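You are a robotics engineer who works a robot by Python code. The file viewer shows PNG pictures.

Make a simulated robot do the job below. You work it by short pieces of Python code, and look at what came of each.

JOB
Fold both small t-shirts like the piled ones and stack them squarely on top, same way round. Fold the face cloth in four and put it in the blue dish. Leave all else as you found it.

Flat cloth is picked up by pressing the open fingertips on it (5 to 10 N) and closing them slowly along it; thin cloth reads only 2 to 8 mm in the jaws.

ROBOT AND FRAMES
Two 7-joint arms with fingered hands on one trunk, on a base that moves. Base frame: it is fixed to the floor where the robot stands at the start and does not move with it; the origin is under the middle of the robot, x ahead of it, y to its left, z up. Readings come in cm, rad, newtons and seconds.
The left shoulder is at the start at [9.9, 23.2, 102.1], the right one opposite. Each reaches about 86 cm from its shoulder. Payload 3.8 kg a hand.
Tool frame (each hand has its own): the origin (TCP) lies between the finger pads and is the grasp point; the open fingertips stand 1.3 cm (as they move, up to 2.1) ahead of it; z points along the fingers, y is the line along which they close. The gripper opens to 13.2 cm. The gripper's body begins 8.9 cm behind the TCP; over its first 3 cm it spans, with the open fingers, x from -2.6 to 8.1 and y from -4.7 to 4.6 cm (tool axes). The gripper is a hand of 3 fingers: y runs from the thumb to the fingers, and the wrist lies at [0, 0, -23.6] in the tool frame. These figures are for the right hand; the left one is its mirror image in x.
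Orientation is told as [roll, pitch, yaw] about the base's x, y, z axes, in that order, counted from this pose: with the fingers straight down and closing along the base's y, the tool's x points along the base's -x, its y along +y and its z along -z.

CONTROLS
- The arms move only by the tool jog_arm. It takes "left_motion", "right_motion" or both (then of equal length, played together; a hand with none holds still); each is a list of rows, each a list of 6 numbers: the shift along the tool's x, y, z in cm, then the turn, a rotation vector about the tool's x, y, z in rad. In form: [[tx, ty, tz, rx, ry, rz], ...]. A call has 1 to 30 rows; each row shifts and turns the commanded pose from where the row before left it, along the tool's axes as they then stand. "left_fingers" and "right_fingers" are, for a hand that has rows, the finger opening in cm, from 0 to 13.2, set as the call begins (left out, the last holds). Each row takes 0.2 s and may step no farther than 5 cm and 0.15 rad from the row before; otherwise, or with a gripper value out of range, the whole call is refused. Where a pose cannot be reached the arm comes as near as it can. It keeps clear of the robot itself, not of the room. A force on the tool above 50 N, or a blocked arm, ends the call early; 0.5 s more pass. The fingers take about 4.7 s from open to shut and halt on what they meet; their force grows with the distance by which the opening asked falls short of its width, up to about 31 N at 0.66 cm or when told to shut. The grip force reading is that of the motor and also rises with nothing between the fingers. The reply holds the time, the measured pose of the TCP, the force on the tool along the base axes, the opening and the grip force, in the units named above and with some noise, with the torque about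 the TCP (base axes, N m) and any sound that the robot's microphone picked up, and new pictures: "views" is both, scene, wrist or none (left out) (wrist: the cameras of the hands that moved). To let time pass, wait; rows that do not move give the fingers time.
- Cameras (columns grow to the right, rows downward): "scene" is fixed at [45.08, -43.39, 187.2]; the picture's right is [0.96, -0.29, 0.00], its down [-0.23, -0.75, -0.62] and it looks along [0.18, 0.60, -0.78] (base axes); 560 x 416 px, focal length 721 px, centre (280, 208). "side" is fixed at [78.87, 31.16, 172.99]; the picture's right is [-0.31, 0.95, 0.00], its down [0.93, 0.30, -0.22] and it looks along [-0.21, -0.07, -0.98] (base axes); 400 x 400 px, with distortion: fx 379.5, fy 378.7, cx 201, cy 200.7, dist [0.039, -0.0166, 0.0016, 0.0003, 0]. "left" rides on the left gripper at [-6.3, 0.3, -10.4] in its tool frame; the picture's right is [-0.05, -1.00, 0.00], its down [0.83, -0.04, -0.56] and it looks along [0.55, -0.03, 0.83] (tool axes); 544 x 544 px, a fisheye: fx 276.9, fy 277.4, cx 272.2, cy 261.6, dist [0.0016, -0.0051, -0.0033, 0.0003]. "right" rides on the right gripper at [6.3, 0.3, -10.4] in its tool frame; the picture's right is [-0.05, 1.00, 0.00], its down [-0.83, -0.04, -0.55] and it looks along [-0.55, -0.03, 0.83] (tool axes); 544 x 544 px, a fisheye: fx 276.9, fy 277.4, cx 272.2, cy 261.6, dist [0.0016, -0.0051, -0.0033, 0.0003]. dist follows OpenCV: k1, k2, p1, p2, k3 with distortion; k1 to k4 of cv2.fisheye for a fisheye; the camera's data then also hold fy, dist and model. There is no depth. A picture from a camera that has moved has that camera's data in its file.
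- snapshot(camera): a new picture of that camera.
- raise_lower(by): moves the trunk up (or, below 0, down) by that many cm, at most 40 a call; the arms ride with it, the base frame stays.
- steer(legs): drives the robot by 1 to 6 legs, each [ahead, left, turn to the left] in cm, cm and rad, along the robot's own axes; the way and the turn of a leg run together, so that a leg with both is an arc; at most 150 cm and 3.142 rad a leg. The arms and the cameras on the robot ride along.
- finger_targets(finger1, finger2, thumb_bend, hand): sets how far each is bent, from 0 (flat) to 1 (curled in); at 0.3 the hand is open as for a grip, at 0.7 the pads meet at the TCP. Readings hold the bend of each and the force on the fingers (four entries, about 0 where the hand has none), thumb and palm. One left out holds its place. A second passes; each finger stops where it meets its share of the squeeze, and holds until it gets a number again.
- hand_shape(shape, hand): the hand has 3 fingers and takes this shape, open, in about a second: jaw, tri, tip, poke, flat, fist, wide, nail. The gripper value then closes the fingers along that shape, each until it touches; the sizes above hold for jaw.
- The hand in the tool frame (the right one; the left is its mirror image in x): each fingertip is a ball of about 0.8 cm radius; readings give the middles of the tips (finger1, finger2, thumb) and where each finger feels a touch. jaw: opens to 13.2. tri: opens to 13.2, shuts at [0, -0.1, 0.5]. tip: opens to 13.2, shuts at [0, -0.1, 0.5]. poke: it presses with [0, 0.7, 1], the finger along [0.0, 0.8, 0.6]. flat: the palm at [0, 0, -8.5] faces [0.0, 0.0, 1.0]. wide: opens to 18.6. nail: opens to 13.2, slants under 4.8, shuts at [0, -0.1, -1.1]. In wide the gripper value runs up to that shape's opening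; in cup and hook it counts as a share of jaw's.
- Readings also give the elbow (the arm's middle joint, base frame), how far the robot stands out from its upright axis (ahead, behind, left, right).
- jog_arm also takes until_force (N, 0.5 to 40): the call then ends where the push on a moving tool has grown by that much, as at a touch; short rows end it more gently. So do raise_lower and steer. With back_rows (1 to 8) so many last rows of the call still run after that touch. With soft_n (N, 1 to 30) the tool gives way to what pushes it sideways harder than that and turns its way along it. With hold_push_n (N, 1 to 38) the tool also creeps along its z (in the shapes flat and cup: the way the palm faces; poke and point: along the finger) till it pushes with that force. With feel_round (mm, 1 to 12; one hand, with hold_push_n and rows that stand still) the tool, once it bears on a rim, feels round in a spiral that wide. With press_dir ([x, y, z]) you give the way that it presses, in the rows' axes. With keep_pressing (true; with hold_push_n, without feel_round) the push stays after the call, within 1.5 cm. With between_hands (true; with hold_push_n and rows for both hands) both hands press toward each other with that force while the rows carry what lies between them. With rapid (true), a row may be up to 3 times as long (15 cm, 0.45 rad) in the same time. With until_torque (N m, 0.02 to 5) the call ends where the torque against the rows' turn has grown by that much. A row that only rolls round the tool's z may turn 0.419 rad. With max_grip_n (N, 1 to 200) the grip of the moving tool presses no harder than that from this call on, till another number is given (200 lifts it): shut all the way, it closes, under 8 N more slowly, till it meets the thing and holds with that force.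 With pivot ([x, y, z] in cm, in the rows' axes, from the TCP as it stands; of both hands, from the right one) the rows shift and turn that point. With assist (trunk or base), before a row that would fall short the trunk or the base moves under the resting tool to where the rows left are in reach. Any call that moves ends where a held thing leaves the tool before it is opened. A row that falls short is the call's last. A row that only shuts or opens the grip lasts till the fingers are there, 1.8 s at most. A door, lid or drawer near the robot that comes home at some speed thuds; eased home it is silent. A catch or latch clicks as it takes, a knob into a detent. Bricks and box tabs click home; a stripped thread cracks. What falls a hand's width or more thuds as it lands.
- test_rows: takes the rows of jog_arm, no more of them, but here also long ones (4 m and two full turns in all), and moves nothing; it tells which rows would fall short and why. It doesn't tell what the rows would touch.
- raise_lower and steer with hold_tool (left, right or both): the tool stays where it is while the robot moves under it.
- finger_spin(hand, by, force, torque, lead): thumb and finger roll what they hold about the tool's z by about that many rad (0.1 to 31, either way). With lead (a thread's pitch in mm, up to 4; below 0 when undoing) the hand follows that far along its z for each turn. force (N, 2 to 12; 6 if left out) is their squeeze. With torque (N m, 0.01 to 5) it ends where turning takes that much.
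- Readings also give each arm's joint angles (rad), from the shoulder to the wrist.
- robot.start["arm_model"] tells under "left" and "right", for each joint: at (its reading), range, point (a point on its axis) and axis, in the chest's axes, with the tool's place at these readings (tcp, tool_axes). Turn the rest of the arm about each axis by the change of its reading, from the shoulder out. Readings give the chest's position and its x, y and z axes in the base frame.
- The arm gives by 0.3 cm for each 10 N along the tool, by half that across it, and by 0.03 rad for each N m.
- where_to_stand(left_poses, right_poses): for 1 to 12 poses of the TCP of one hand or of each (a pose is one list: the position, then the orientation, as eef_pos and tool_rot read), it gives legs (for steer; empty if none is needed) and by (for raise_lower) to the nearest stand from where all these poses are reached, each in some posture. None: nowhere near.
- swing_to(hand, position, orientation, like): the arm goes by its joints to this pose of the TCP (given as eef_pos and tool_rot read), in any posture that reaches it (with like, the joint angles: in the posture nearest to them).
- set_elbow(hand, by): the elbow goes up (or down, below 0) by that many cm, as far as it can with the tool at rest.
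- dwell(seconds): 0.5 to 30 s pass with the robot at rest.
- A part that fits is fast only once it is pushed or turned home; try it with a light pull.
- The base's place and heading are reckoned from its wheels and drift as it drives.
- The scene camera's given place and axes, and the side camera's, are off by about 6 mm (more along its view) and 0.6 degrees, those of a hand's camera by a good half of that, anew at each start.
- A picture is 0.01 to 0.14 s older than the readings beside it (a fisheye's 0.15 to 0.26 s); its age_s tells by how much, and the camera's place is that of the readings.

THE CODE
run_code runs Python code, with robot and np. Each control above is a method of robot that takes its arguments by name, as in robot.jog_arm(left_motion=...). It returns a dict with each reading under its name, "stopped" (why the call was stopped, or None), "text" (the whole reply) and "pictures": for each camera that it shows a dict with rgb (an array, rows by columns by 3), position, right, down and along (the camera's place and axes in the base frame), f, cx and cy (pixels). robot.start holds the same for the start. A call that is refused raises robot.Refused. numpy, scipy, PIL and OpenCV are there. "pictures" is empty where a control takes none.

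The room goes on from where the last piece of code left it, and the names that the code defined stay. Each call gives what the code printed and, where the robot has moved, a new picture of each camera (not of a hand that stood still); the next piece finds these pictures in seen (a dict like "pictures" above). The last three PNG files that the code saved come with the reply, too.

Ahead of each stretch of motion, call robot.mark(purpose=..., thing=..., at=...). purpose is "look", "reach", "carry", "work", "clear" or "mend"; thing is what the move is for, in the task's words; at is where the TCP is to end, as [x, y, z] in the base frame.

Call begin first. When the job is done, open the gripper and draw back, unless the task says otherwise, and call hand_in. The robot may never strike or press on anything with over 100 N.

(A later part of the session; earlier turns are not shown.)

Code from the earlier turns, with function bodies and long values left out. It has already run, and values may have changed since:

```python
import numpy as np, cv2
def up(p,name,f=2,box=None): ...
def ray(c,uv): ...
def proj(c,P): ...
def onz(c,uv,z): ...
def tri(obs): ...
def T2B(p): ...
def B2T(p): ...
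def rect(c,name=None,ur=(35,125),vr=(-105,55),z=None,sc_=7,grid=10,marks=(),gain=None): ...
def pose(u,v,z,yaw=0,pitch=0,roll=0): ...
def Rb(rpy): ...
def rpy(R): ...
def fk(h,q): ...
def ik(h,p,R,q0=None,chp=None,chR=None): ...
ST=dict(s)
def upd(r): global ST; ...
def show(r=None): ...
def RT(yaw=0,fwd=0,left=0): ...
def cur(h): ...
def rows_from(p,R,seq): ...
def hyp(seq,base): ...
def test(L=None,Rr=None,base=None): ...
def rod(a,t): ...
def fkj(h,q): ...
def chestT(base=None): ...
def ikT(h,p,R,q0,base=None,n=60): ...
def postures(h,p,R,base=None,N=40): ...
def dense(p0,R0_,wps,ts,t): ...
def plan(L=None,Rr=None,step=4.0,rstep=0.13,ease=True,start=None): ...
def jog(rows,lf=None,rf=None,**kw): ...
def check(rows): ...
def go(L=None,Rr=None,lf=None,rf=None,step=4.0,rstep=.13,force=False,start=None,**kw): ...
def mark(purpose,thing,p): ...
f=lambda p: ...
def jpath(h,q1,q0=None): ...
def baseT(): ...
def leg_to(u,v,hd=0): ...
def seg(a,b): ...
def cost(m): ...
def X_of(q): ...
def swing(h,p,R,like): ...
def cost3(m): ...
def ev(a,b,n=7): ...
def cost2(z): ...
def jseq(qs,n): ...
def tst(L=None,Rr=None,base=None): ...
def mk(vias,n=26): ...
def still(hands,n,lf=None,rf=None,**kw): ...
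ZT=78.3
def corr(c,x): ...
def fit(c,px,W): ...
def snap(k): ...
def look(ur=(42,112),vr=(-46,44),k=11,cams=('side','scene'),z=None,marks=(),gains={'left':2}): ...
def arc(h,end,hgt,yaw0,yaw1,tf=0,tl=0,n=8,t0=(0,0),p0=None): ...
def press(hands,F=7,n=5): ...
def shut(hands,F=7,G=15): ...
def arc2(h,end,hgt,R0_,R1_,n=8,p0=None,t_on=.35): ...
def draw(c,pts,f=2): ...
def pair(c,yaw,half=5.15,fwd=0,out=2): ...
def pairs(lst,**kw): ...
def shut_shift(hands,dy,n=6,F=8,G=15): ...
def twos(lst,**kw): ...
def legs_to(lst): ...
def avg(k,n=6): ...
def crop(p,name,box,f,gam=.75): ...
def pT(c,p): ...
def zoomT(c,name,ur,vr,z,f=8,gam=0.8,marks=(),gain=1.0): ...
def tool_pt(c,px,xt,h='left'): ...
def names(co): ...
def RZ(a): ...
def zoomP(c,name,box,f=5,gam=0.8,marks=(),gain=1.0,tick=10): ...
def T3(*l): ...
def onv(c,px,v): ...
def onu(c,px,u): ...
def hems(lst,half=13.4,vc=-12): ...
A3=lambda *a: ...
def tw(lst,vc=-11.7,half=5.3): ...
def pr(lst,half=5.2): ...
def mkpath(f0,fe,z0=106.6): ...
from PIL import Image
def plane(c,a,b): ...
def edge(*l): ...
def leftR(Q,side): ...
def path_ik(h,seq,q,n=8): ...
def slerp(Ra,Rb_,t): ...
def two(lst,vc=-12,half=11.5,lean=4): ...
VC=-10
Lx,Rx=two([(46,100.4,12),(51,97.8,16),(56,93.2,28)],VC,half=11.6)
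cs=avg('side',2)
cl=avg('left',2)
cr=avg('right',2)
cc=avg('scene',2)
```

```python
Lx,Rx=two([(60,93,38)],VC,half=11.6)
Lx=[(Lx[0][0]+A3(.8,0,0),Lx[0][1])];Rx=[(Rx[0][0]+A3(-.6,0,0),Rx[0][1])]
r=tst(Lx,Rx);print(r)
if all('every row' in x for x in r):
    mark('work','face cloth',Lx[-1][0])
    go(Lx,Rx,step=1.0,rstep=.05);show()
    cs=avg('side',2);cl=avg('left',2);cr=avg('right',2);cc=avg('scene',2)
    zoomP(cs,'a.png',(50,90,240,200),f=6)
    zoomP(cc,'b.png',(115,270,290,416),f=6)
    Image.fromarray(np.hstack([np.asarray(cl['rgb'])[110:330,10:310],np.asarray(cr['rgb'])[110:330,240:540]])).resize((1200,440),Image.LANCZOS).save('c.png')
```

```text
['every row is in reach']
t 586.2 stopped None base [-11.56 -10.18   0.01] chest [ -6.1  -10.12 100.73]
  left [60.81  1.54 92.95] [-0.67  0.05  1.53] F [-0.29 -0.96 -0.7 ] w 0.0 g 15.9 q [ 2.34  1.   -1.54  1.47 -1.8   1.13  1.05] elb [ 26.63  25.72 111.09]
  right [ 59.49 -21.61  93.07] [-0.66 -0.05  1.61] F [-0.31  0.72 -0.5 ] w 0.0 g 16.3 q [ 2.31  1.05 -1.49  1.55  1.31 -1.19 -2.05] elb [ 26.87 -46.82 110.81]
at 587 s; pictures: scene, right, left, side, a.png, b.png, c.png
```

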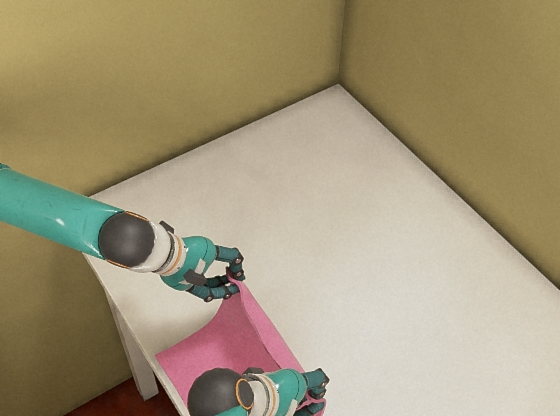

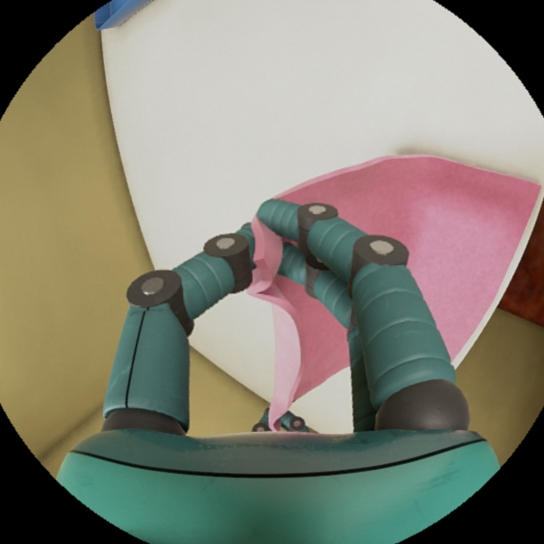

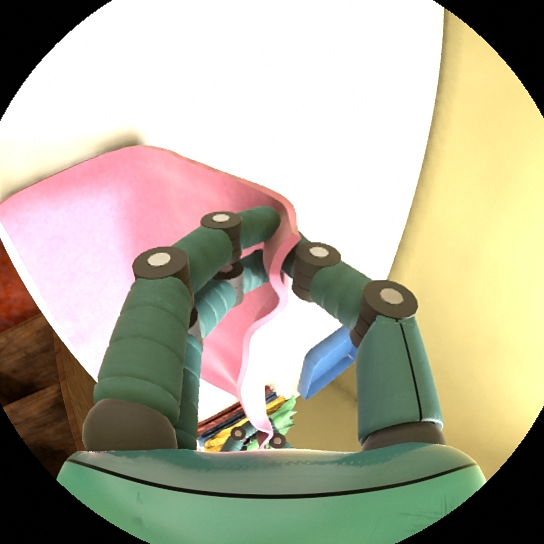

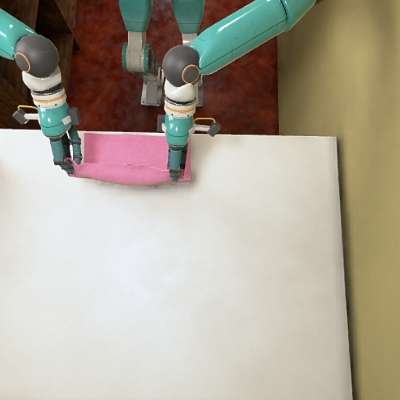

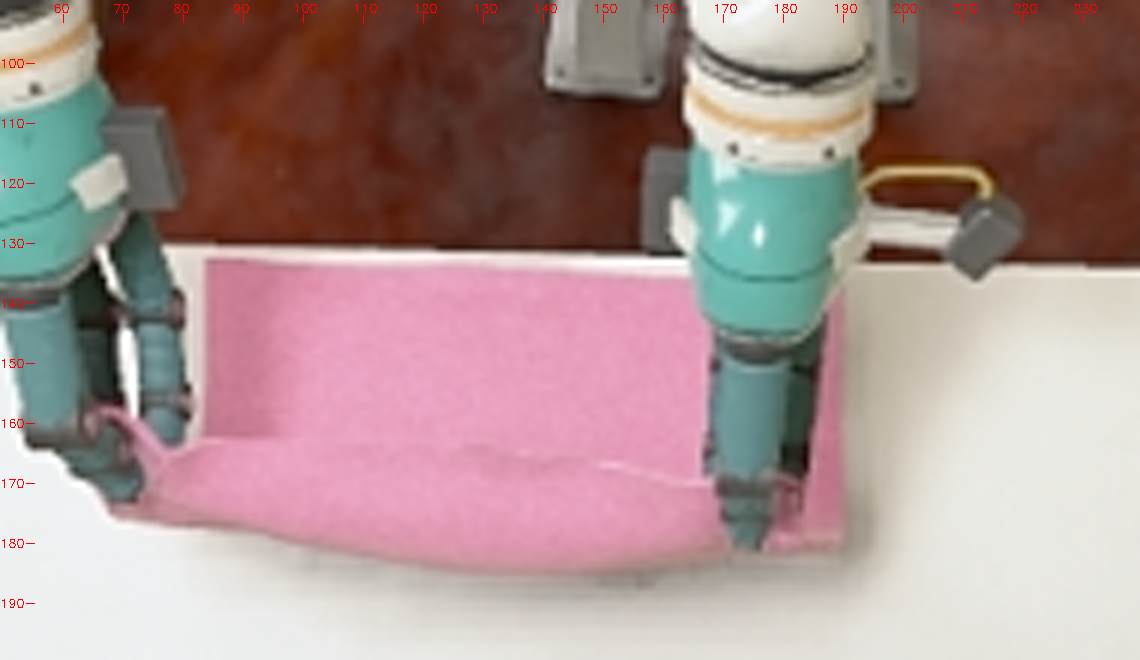

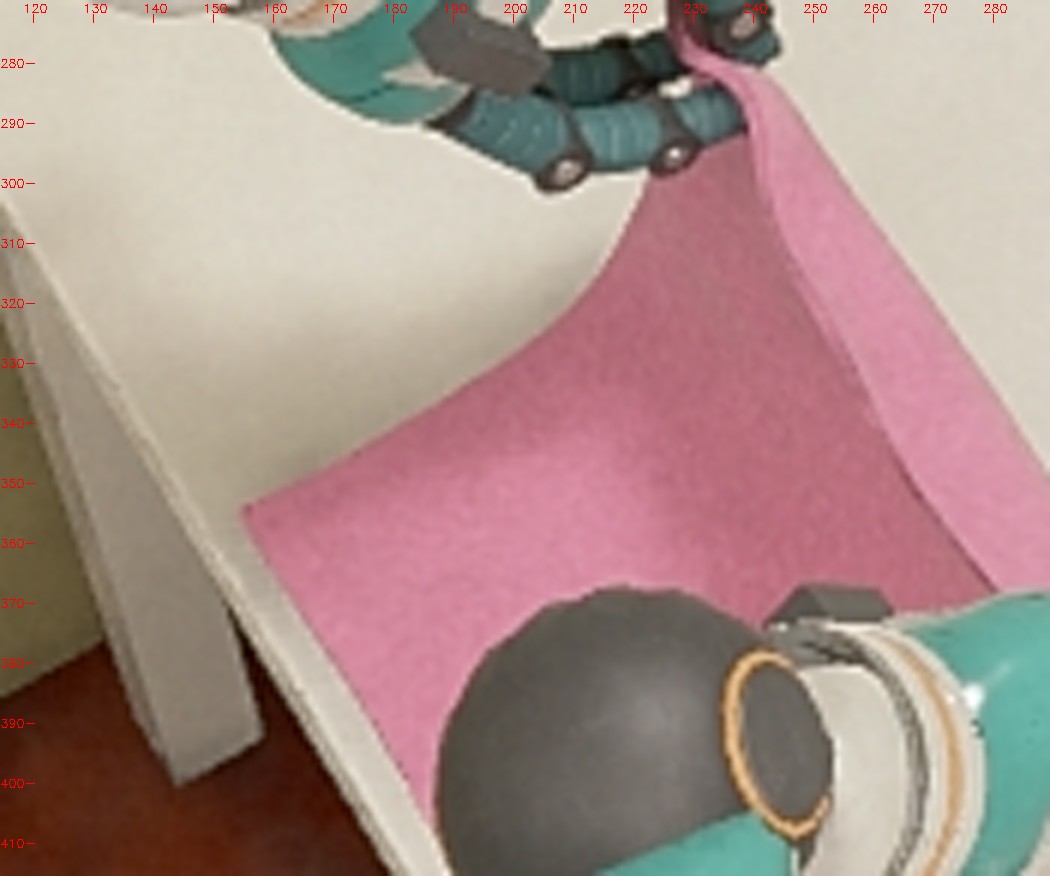

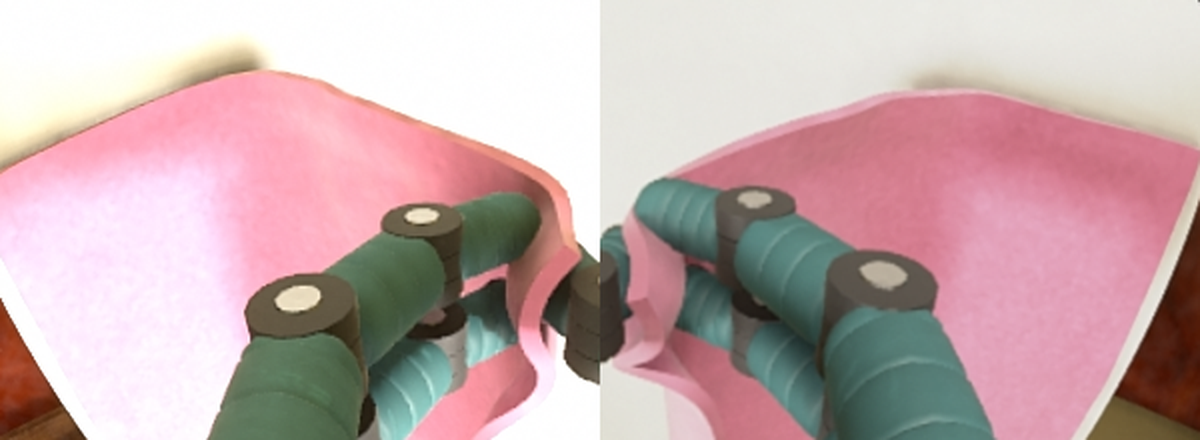

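```python
f=lambda c,p,z:B2T(onz(c,np.array([p],float),z)[0]).round(1)
print('BL',f(cc,(155,354),78.7),'BR',f(cs,(84,132.5),78.7),f(cr,(540,186),78.7),'edge',f(cs,(120,133.5),78.7),f(cs,(160,135),78.7))
Lx,Rx=two([(58.5,91.5,42),(54,88.3,53),(49.5,84.6,63),(48.3,83.0,66)],VC,half=11.7)
Rx=[(p+A3(.2*i/3,0,0),R) for i,(p,R) in enumerate(Rx)]
r=tst(Lx,Rx);print(r)
if all('every row' in x for x in r):
    mark('work','face cloth',Lx[-1][0])
    go(Lx,Rx,step=1.3,rstep=.05);show()
    cs=avg('side',2);cl=avg('left',2);cr=avg('right',2);cc=avg('scene',2)
    zoomP(cs,'a.png',(50,90,240,200),f=6)
    zoomP(cc,'b.png',(115,270,310,416),f=6)
```

```text
BL [45.8  3.7 78.7] BR [ 45.6 -24.1  78.7] [ 46.2 -24.3  78.7] edge [ 45.7 -14.7  78.7] [45.9 -4.2 78.7]
['every row is in reach']
t 592.6 stopped None base [-11.56 -10.17   0.01] chest [ -6.1  -10.11 100.72]
  left [48.29  1.76 82.97] [-1.15  0.03  1.51] F [-0.09 -1.33 -1.2 ] w 0.0 g 16.2 q [ 2.73  0.73 -2.56  2.26 -2.86  1.22  2.69] elb [ 25.4   16.78 119.3 ]
  right [ 48.55 -21.7   82.87] [-1.16 -0.03  1.63] F [-0.36  1.57 -0.7 ] w 0.0 g 16.2 q [ 2.01  1.13 -1.67  2.29  0.2  -1.43 -1.22] elb [ 25.89 -51.2  102.9 ]
at 593 s; pictures: scene, right, left, side, a.png, b.png
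```

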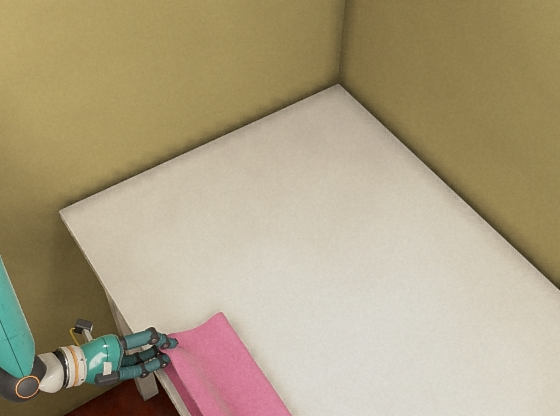

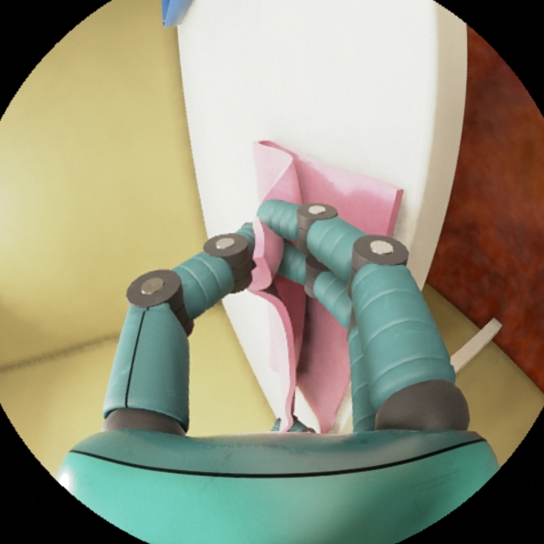

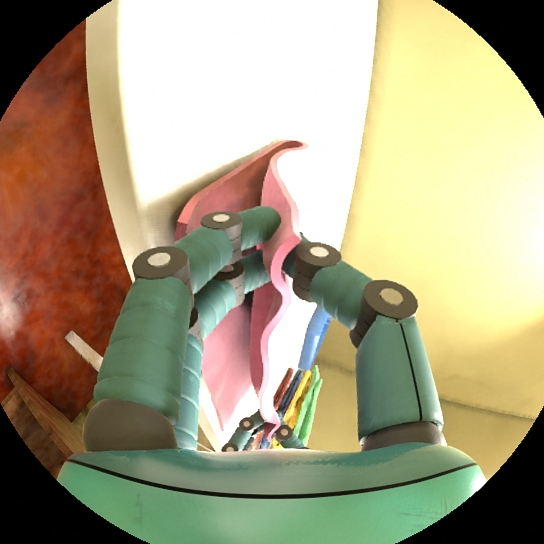

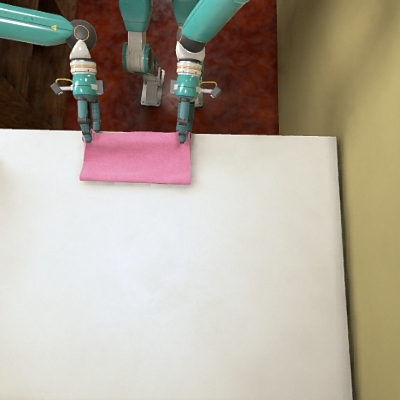

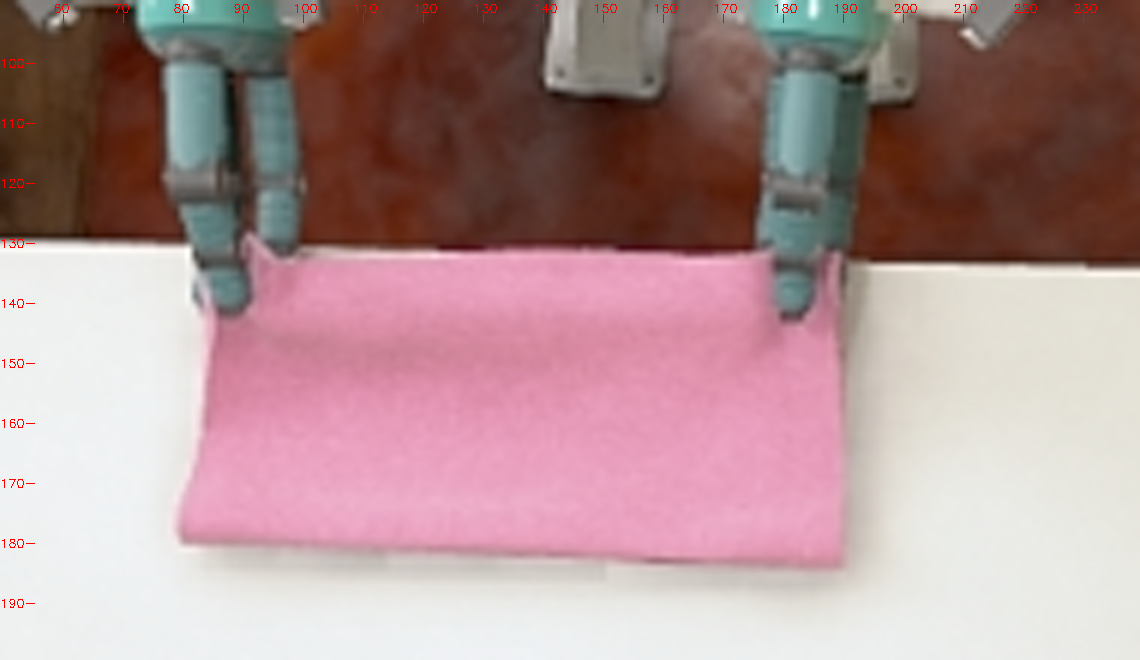

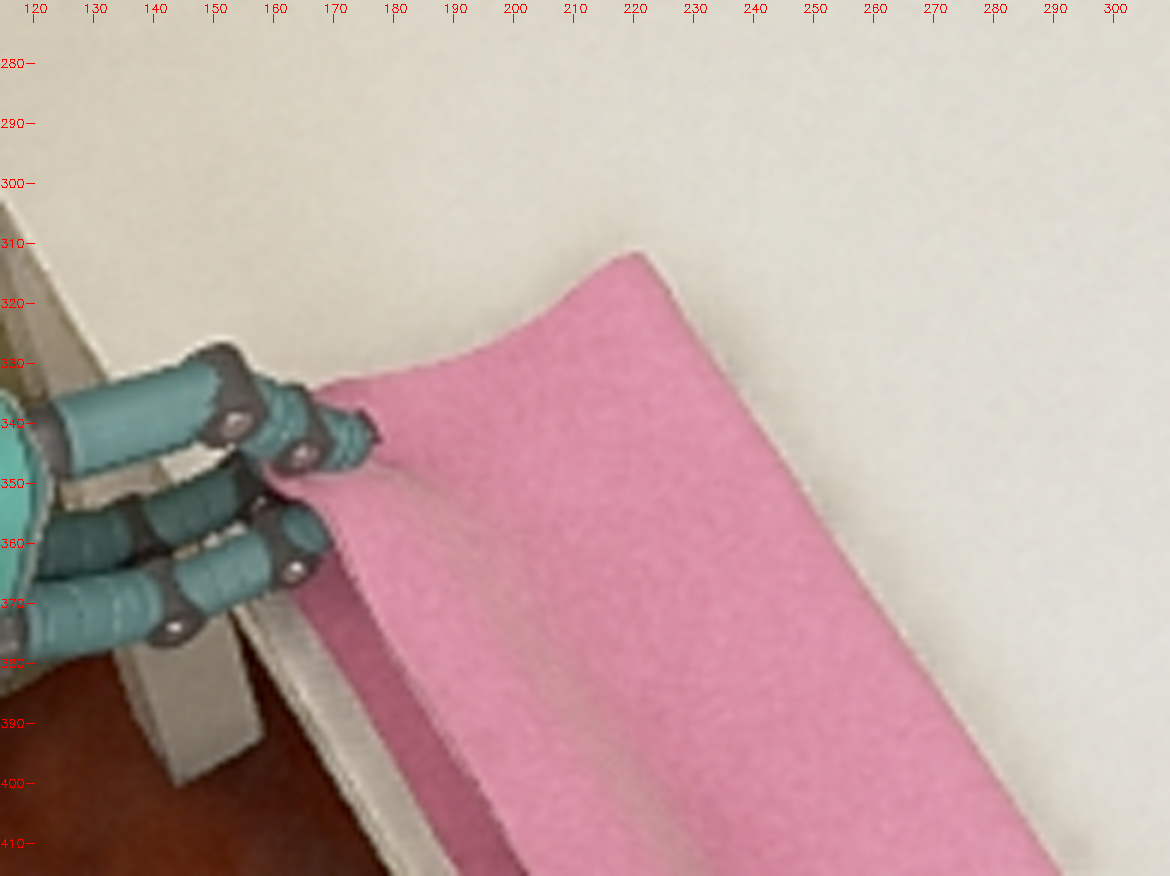

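```python
print('fold L',T3((cs,(189.5,183)),(cc,(221,312))),'fold R',f(cs,(79.5,179.5),79.5),f(cr,(256,141),79.8))
print('BR',f(cr,(402,190),78.7),'BL',f(cl,(180,222),78.7))
print('top edge mid',T3((cs,(150,131)),(cc,(197,405))), [f(cs,(x,131),83) for x in (110,140,170)])
print('sides at grip',f(cs,(85,143),82.6),f(cs,(189.5,143),82.6))
for nm,c,px in (('left',cl,(297,240)),('right',cr,(256,262))):
    p,R=cur(nm);o=B2T(np.array(c['position'],float));d=B2T(np.asarray(ray(c,px)).reshape(-1))
    print(nm,[(R.T@(o+d*t-p)).round(1) for t in (8,9,10,11)])
zoomP(cl,'a.png',(160,120,340,330),f=5,gam=1.3);zoomP(cr,'b.png',(230,120,420,330),f=5,gam=1.1)
```

```text
fold L (array([58.9,  4. , 79.6]), [[0.4, -0.4], [0.8, 0.2]]) fold R [ 58.7 -23.9  79.5] [ 58.1 -24.2  79.8]
BR [ 45.7 -24.8  78.7] BL [47.3  2.4 78.7]
top edge mid (array([46.2, -7.5, 79.8]), [[-3.2, 3.3], [-7.4, -2.0]]) [array([ 46.9, -16.2,  83. ]), array([46.7, -8.7, 83. ]), array([46.5, -1.2, 83. ])]
sides at grip [ 50.1 -22.3  82.6] [49.5  3.7 82.6]
left [array([-2.3, -0.6, -3.5]), array([-1.9, -0.7, -2.6]), array([-1.4, -0.8, -1.7]), array([-0.9, -1. , -0.9])]
right [array([ 1.8, -0.4, -3.7]), array([ 1.3, -0.5, -2.9]), array([ 0.7, -0.6, -2.1]), array([ 0.2, -0.7, -1.2])]
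at 593 s; pictures: a.png, b.png
```

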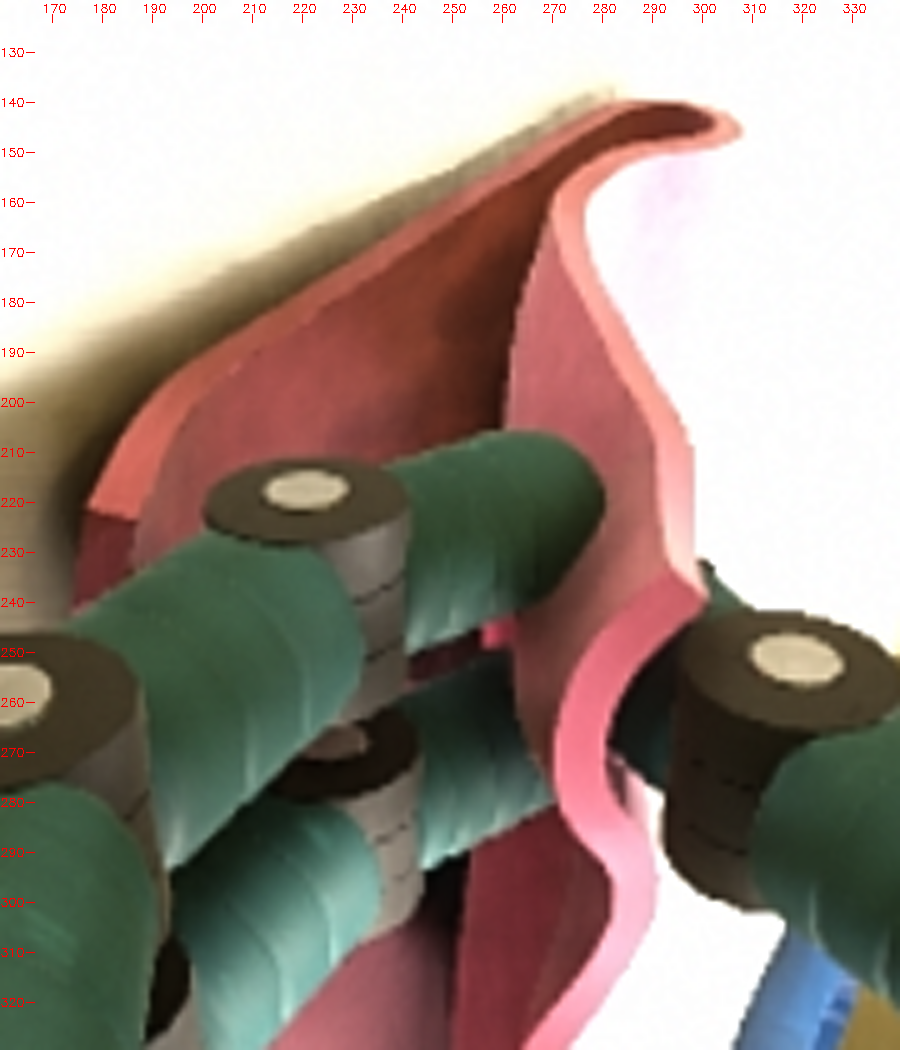

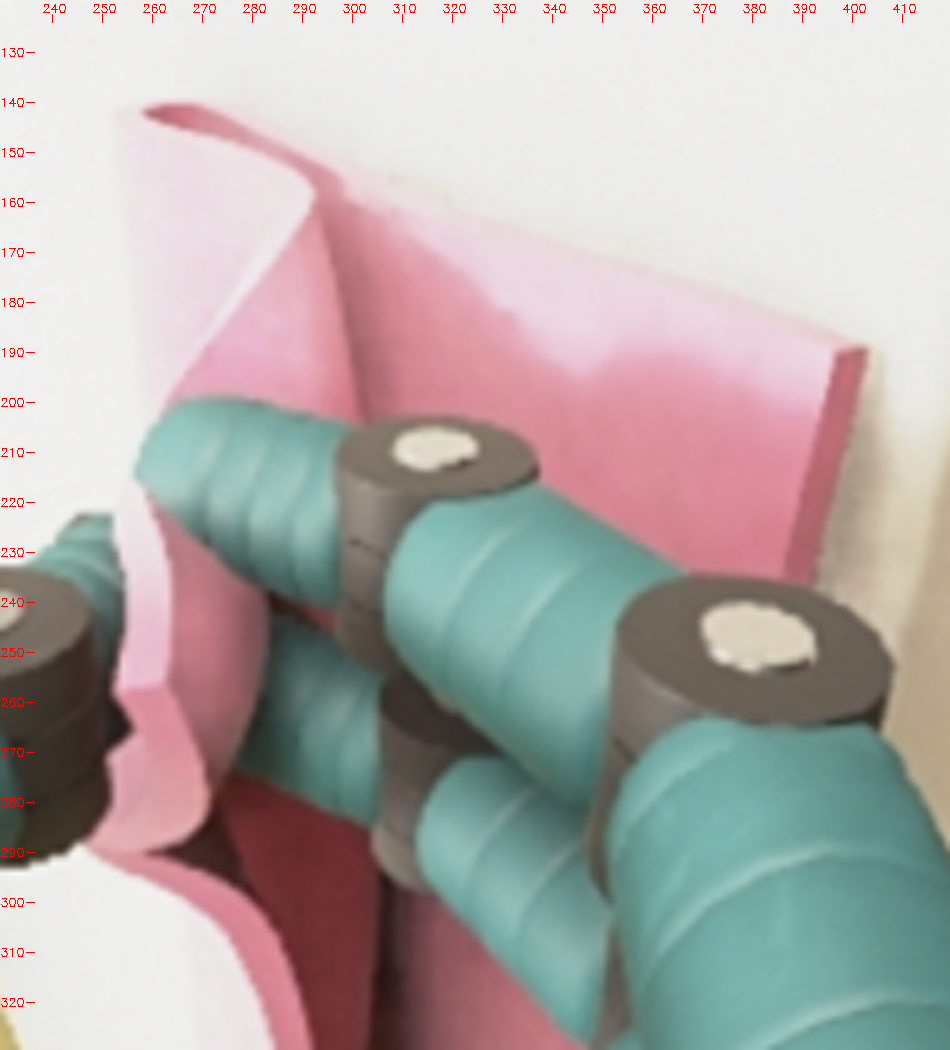

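```python
Lx,Rx=two([(48.45,82.7,68)],VC-.35,half=11.85,lean=2);Rx=[(Rx[0][0]+A3(.2,0,0),Rx[0][1])]
mark('work','face cloth',Lx[0][0]);go(Lx,Rx,step=.5,rstep=.04)
L2,R2=two([(47.8,82.8,68)],VC-.35,half=16.8,lean=2)
mark('clear','face cloth',L2[0][0])
still(['left','right'],2,lf=1.9,rf=1.9)
go(L2,R2,step=1.6,rstep=.05,until_force=12);show()
cs=avg('side',3);cl=avg('left',2);cr=avg('right',2);cc=avg('scene',2)
zoomP(cs,'a.png',(50,100,240,210),f=6)
zoomP(cc,'b.png',(115,270,310,416),f=6)
```

```text
left hand would fall short: row 2, 3 (row 2: joint 3, 5 at its end (1 is at the shoulder); short by 0.9 cm and 0.017 rad; another posture of the arm reaches the last pose; with assist the robot looks for a place from which the rows are in reach)
Traceback (most recent call last):
  File "code208", line 6, in <module>
    go(L2,R2,step=1.6,rstep=.05,until_force=12);show()
    ~~^^^^^^^^^^^^^^^^^^^^^^^^^^^^^^^^^^^^^^^^^
  File "code10", line 52, in go
    if not force: raise RuntimeError('would fall short')
                  ^^^^^^^^^^^^^^^^^^^^^^^^^^^^^^^^^^^^^^
RuntimeError: would fall short
at 596 s; pictures: scene, right, left, side
```

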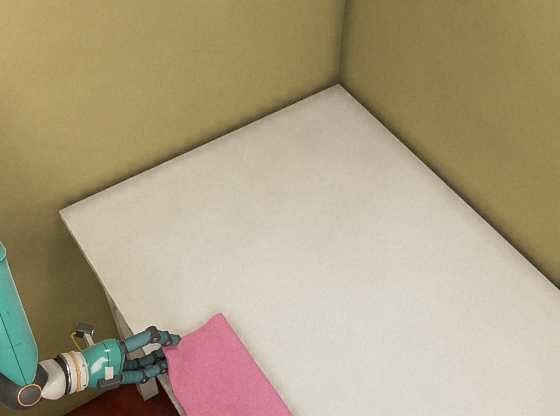

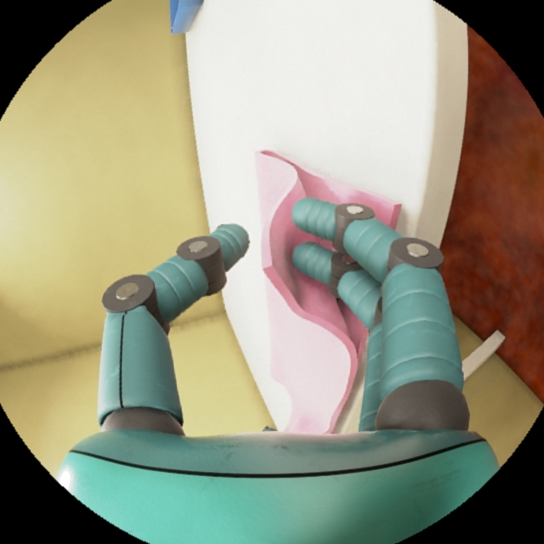

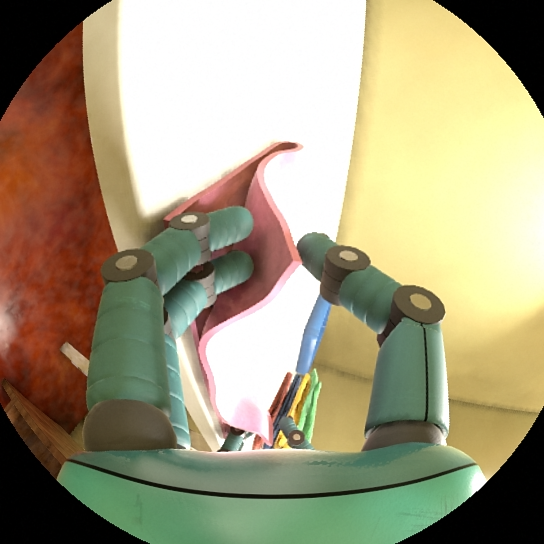

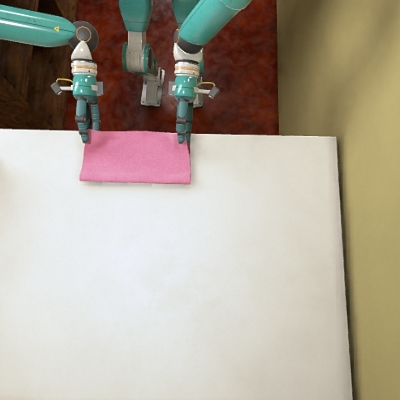

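```python
show()
for e,hf,ln in (((47.8,82.9,62),16.8,2),((47.8,82.9,64),16.8,-4),((47.8,82.9,64),16.8,8),((48,83,58),16.8,2)):
    L2,R2=two([e],VC-.35,half=hf,lean=ln)
    rows=plan(L2,R2,1.6,.05);bad=check(rows);print(e,ln,bad)
    if not bad: break
if not bad:
    mark('clear','face cloth',L2[0][0]);go(L2,R2,step=1.6,rstep=.05,until_force=12);show()
    cs=avg('side',3);cl=avg('left',2);cr=avg('right',2);cc=avg('scene',2)
    zoomP(cs,'a.png',(50,100,240,210),f=6)
    zoomP(cc,'b.png',(115,270,310,416),f=6)
```

```text
t 595.5 stopped None base [-11.57 -10.18   0.01] chest [ -6.11 -10.12 100.75]
  left [48.42  1.54 82.79] [-1.19  0.01  1.53] F [ 0.31 -0.72 -0.8 ] w 2.14 g 0.1 q [ 2.69  0.71 -2.52  2.25 -2.86  1.3   2.67] elb [ 26.13  16.37 118.1 ]
  right [ 48.63 -22.18  82.76] [-1.18 -0.01  1.6 ] F [-0.37  0.84 -0.9 ] w 2.0 g 0.1 q [ 2.    1.12 -1.68  2.29  0.17 -1.48 -1.22] elb [ 26.17 -50.87 102.5 ]
(47.8, 82.9, 62) 2 []
t 598.0 stopped None base [-11.56 -10.18   0.01] chest [ -6.1  -10.12 100.68]
  left [47.84  6.33 83.03] [-1.08  0.01  1.54] F [ 0.06 -0.85 -0.9 ] w 2.14 g 0.1 q [ 2.74  0.92 -2.56  2.3  -2.86  1.14  2.53] elb [ 23.81  22.93 119.31]
  right [ 47.77 -27.08  82.9 ] [-1.08 -0.02  1.61] F [-0.18  0.79 -0.7 ] w 2.0 g 0.0 q [ 2.02  1.32 -1.68  2.35  0.29 -1.32 -1.28] elb [ 22.26 -55.56 104.69]
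at 598 s; pictures: scene, right, left, side, a.png, b.png
```

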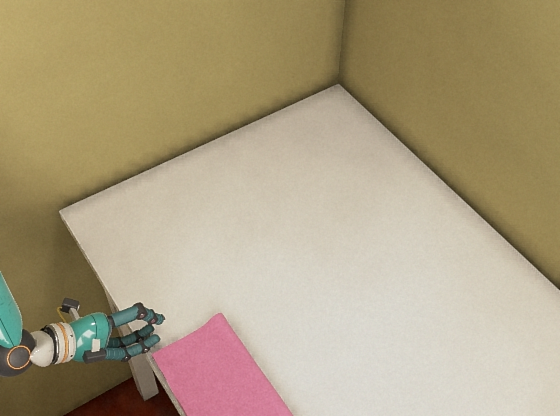

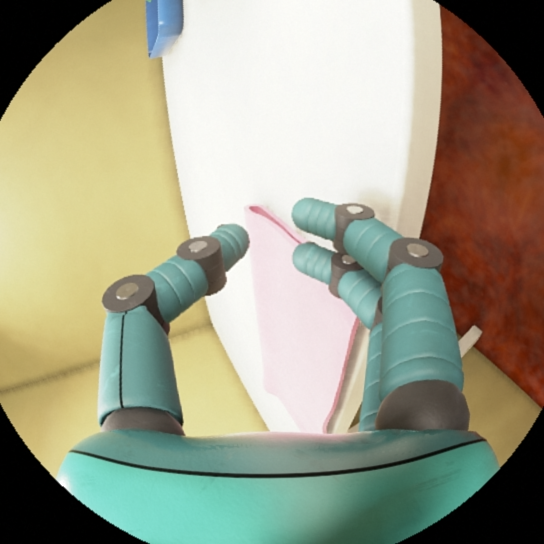

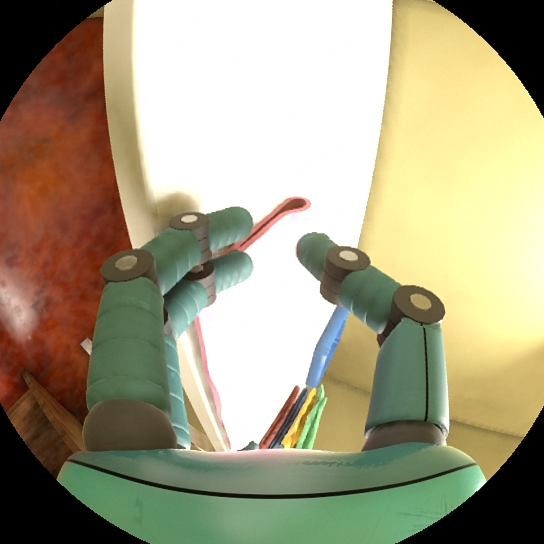

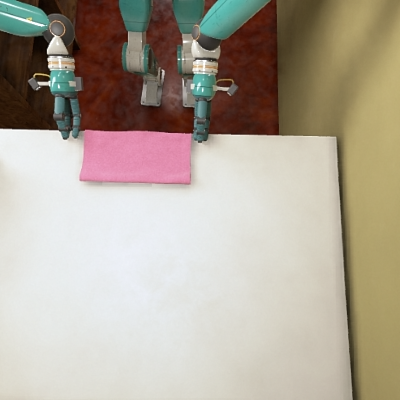

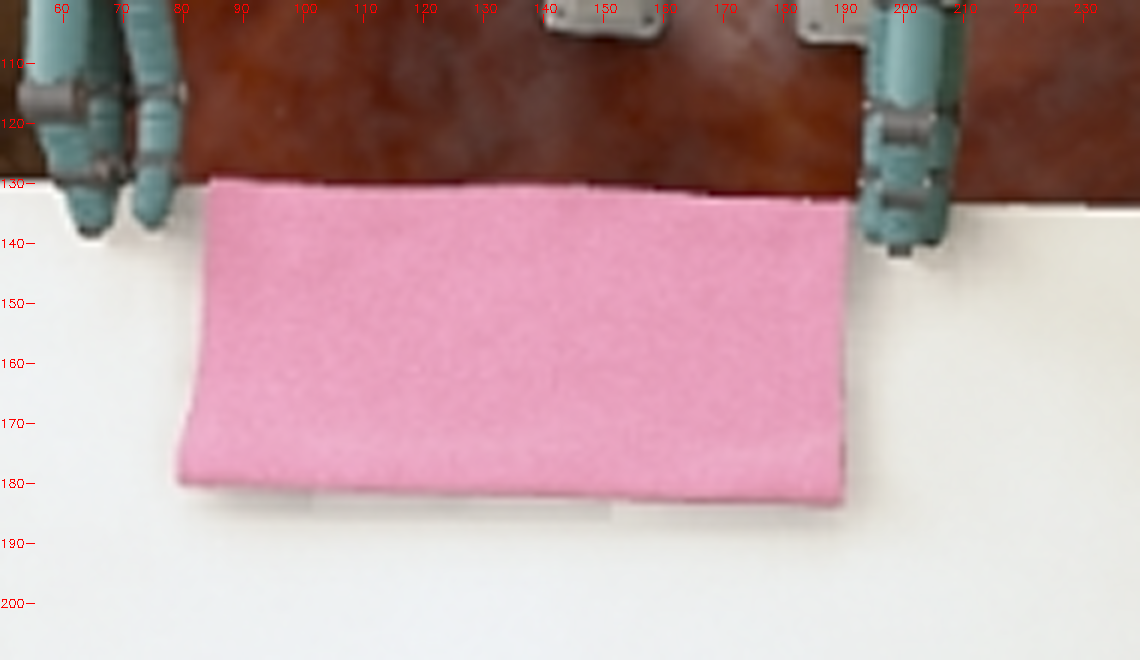

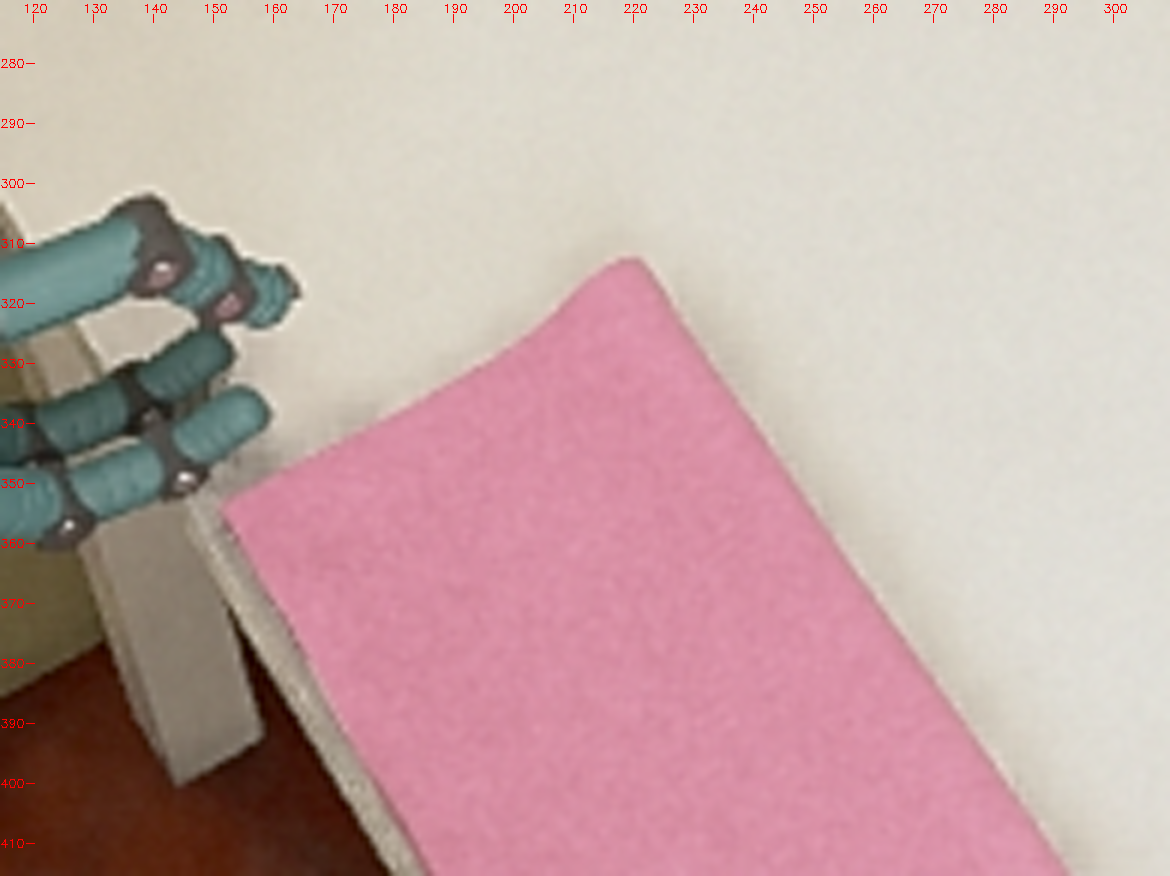

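```python
print([f(cs,p,79.1) for p in ((84.5,130),(83.5,155),(79.5,179.5),(189.5,183),(189.5,158),(191,133))])
Lq=[(A3(48,4,90),RT(80,40,0)),(A3(52,-12,92),RT(30,10,0)),(A3(52,-20.4,84),RT(0,0,0)),(A3(52,-20.4,80),RT(0,0,0)),(A3(52,-18,87),RT(0,0,-10)),(A3(52,-11,90),RT(0,0,-35)),(A3(52,-3,83),RT(0,0,-60)),(A3(52,5,85),RT(0,0,-60)),(A3(52,-3,85),RT(0,0,0)),(A3(49,-3,80.5),RT(0,0,0))]
Rq=[(A3(46,-30,90),RT(90,40,0))]+[(A3(46,-37,96),RT(90,20,0))]*9
for b in ((-6,-13,0),(-4,-12,0),(-6,-16,0)):
    print(b,tst(Lq,Rq,base=b))
    q=np.array([2.38,1.03,-1.52,1.51,-1.61,1.27,1.01])
    for p,R in Lq:
        q,e,P=ikT('left',p,R,q,base=b);print('  ',round(e,1),P[3].round(0),q.round(1))
    q=np.array(ST['right_joint angles'])
    for p,R in Rq[:2]+[(A3(40,-3,85),RT(90,60,0)),(A3(39,-3,79.5),RT(90,70,0)),(A3(44,-3,79.5),RT(90,70,0))]:
        q,e,P=ikT('right',p,R,q,base=b);print('  R',round(e,1),P[3].round(0),q.round(1))
```

```text
[array([ 45.1, -23.9,  79.1]), array([ 52. , -23.5,  79.1]), array([ 58.6, -24. ,  79.1]), array([58.9,  3.9, 79.1]), array([52.2,  3.7, 79.1]), array([45.3,  3.9, 79.1])]
(-6, -13, 0) ['every row is in reach']
   0.0 [ 25.  32. 113.] [ 2.4  1.4 -1.6  2.3 -2.   1.3  1.4]
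   0.0 [ 34.  14. 115.] [ 2.5  0.8 -1.6  1.4 -1.3  1.5  0.1]
   0.0 [ 35.   4. 108.] [ 2.4  0.4 -1.5  1.  -1.3  1.5 -0.5]
   0.0 [ 36.   5. 106.] [ 2.3  0.4 -1.6  1.  -1.3  1.5 -0.5]
   0.0 [ 36.  11. 109.] [ 2.3  0.6 -1.5  1.2 -1.2  1.4 -0.5]
   0.0 [ 33.  25. 106.] [ 2.1  1.  -1.3  1.5 -1.1  1.2 -0.7]
   0.0 [27. 33. 97.] [ 1.6  1.2 -1.   1.5 -0.7  1.  -1.3]
   0.0 [24. 36. 98.] [ 1.6  1.4 -1.   1.4 -0.6  1.2 -1.4]
   0.0 [ 34.  21. 108.] [ 2.2  0.9 -1.4  1.5 -1.4  1.6 -0.5]
   0.0 [ 34.  23. 106.] [ 2.2  1.  -1.5  1.6 -1.4  1.5 -0.4]
  R 0.0 [ 25. -59. 112.] [ 2.4  1.4 -1.5  2.4  1.2 -1.4 -1.5]
  R 0.0 [ 21. -61. 114.] [ 2.5  1.5 -1.5  2.   1.7 -1.5 -2.1]
  R 0.0 [ 33. -25. 111.] [ 2.5  0.3 -1.7  2.1  0.9 -1.8 -0.8]
  R 0.0 [ 32. -21. 106.] [ 2.4  0.1 -1.9  2.   0.7 -1.9 -0.6]
  R 0.0 [ 33. -23. 107.] [ 2.4  0.2 -2.   1.9  0.7 -1.8 -0.7]
(-4, -12, 0) ['every row is in reach']
   0.0 [ 27.  33. 113.] [ 2.4  1.4 -1.6  2.4 -2.   1.4  1.5]
   0.0 [ 35.  15. 115.] [ 2.5  0.8 -1.6  1.5 -1.3  1.5  0.2]
   0.0 [ 37.   6. 109.] [ 2.4  0.4 -1.5  1.1 -1.3  1.5 -0.4]
   0.0 [ 38.   6. 107.] [ 2.3  0.4 -1.6  1.1 -1.3  1.4 -0.4]
   0.0 [ 38.  12. 110.] [ 2.3  0.6 -1.5  1.3 -1.2  1.4 -0.4]
   0.0 [ 34.  27. 106.] [ 2.1  1.1 -1.3  1.6 -1.1  1.1 -0.6]
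   0.0 [28. 35. 97.] [ 1.6  1.3 -1.   1.6 -0.7  0.9 -1.2]
   0.0 [25. 38. 99.] [ 1.5  1.4 -1.   1.6 -0.6  1.1 -1.3]
   0.0 [ 36.  22. 108.] [ 2.2  0.9 -1.4  1.5 -1.4  1.6 -0.5]
   0.0 [ 36.  24. 106.] [ 2.2  1.  -1.4  1.7 -1.4  1.5 -0.4]
  R 0.0 [ 25. -59. 112.] [ 2.4  1.5 -1.5  2.5  1.2 -1.4 -1.5]
  R 0.0 [ 21. -61. 114.] [ 2.5  1.6 -1.5  2.1  1.7 -1.5 -2.1]
  R 0.0 [ 35. -24. 111.] [ 2.5  0.3 -1.7  2.1  0.9 -1.8 -0.7]
  R 0.0 [ 34. -19. 106.] [ 2.4  0.1 -1.9  2.1  0.8 -2.  -0.5]
  R 0.0 [ 35. -21. 107.] [ 2.4  0.2 -2.   2.   0.7 -1.8 -0.6]
(-6, -16, 0) ['every row is in reach']
   0.0 [ 23.  32. 112.] [ 2.4  1.5 -1.6  2.3 -2.   1.3  1.3]
   0.0 [ 33.  14. 115.] [ 2.5  0.8 -1.6  1.5 -1.3  1.5  0.1]
   0.0 [ 36.   5. 109.] [ 2.3  0.5 -1.6  1.1 -1.3  1.5 -0.5]
   0.0 [ 36.   5. 107.] [ 2.3  0.5 -1.6  1.1 -1.3  1.4 -0.5]
   0.0 [ 35.  11. 110.] [ 2.3  0.7 -1.5  1.3 -1.2  1.4 -0.5]
   0.0 [ 31.  24. 106.] [ 2.1  1.1 -1.3  1.5 -1.   1.2 -0.7]
   0.0 [26. 31. 98.] [ 1.6  1.3 -1.1  1.5 -0.6  1.  -1.3]
   0.0 [23. 34. 99.] [ 1.6  1.4 -1.   1.4 -0.5  1.2 -1.4]
   0.0 [ 33.  20. 108.] [ 2.2  1.  -1.4  1.5 -1.4  1.6 -0.6]
   0.0 [ 33.  22. 106.] [ 2.1  1.  -1.5  1.7 -1.4  1.5 -0.5]
  R 0.0 [ 27. -59. 112.] [ 2.4  1.3 -1.5  2.4  1.2 -1.4 -1.5]
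  R 0.0 [ 23. -63. 114.] [ 2.5  1.5 -1.5  2.   1.7 -1.5 -2. ]
  R 0.0 [ 32. -26. 111.] [ 2.5  0.2 -1.7  2.   0.9 -1.8 -0.8]
  R 0.0 [ 31. -22. 106.] [ 2.4  0.  -1.9  1.9  0.8 -1.9 -0.6]
  R 0.0 [ 32. -24. 107.] [ 2.4  0.1 -1.9  1.8  0.7 -1.7 -0.7]
at 598 s; pictures: scene, side
```

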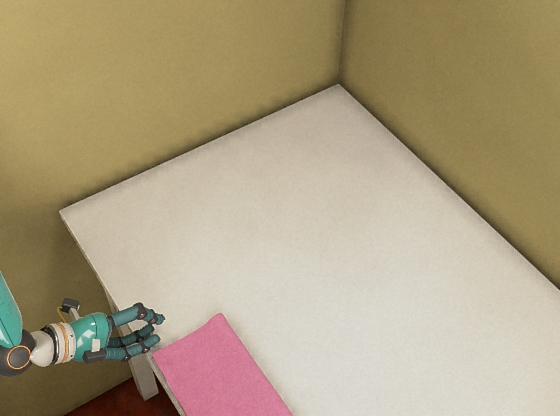

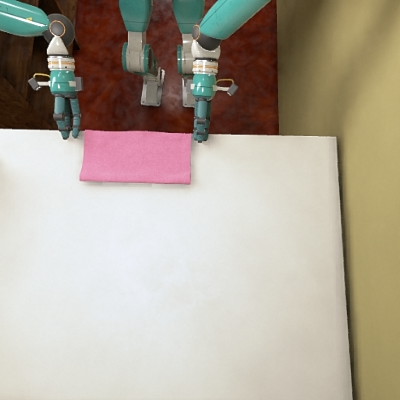

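```python
Ls=[(A3(48,6,89),RT(80,45,0)),(A3(47,-11,90),RT(5,3,0))]
Rs=[(A3(51,-27.5,90),RT(90,45,0)),(A3(56,-32,98),RT(90,28,0))]
r=tst(Ls,Rs);print(r)
if all('every row' in x for x in r):
    mark('reach','face cloth, right end',Ls[-1][0])
    go(Ls,Rs,lf=3.4,step=3.5,rstep=.13);show()
    mark('reach','face cloth, right end',(52.5,-16,90))
    upd(robot.steer(legs=legs_to([(-6,-15,0)])));show()
    cl=avg('left',2);cs=avg('side',2);cr=avg('right',2)
    a=rect(cl,None,(40,65),(-32,10),79.0,22,5,gain=1.6);b=rect(cr,None,(40,65),(-32,10),79.0,22,5)
    Image.fromarray(np.vstack([a,b])).save('a.png')
```

```text
['every row is in reach']
t 601.5 stopped None base [-11.53 -10.15   0.01] chest [ -6.07 -10.1  100.68]
  left [ 46.92 -10.89  89.95] [-0.01 -0.05  0.09] F [-0.21 -1.4  -0.6 ] w 3.6 g 0.1 q [ 2.55  0.63 -1.76  1.21 -1.07  1.43 -0.47] elb [ 27.76  13.18 115.31]
  right [ 55.97 -32.07  97.97] [-0.49  0.    1.57] F [-0.31  0.72 -0.3 ] w 2.0 g 0.0 q [ 2.43  1.24 -1.51  1.51  1.57 -1.38 -2.31] elb [ 22.87 -51.45 113.6 ]
t 603.0 stopped None base [ -6.04 -14.93  -0.  ] chest [ -0.58 -14.93 100.66]
  left [ 52.41 -16.34  89.97] [-0.01 -0.05  0.08] F [-0.46 -1.53 -0.2 ] w 3.6 g 0.0 q [ 2.55  0.63 -1.76  1.21 -1.07  1.43 -0.47] elb [ 33.51   7.97 115.3 ]
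  right [ 61.22 -37.6   97.95] [-0.49  0.    1.56] F [-0.49  0.46 -1.  ] w 2.0 g 0.1 q [ 2.43  1.24 -1.51  1.52  1.57 -1.38 -2.31] elb [ 27.79 -56.57 113.62]
at 603 s; pictures: scene, right, left, side, a.png
```

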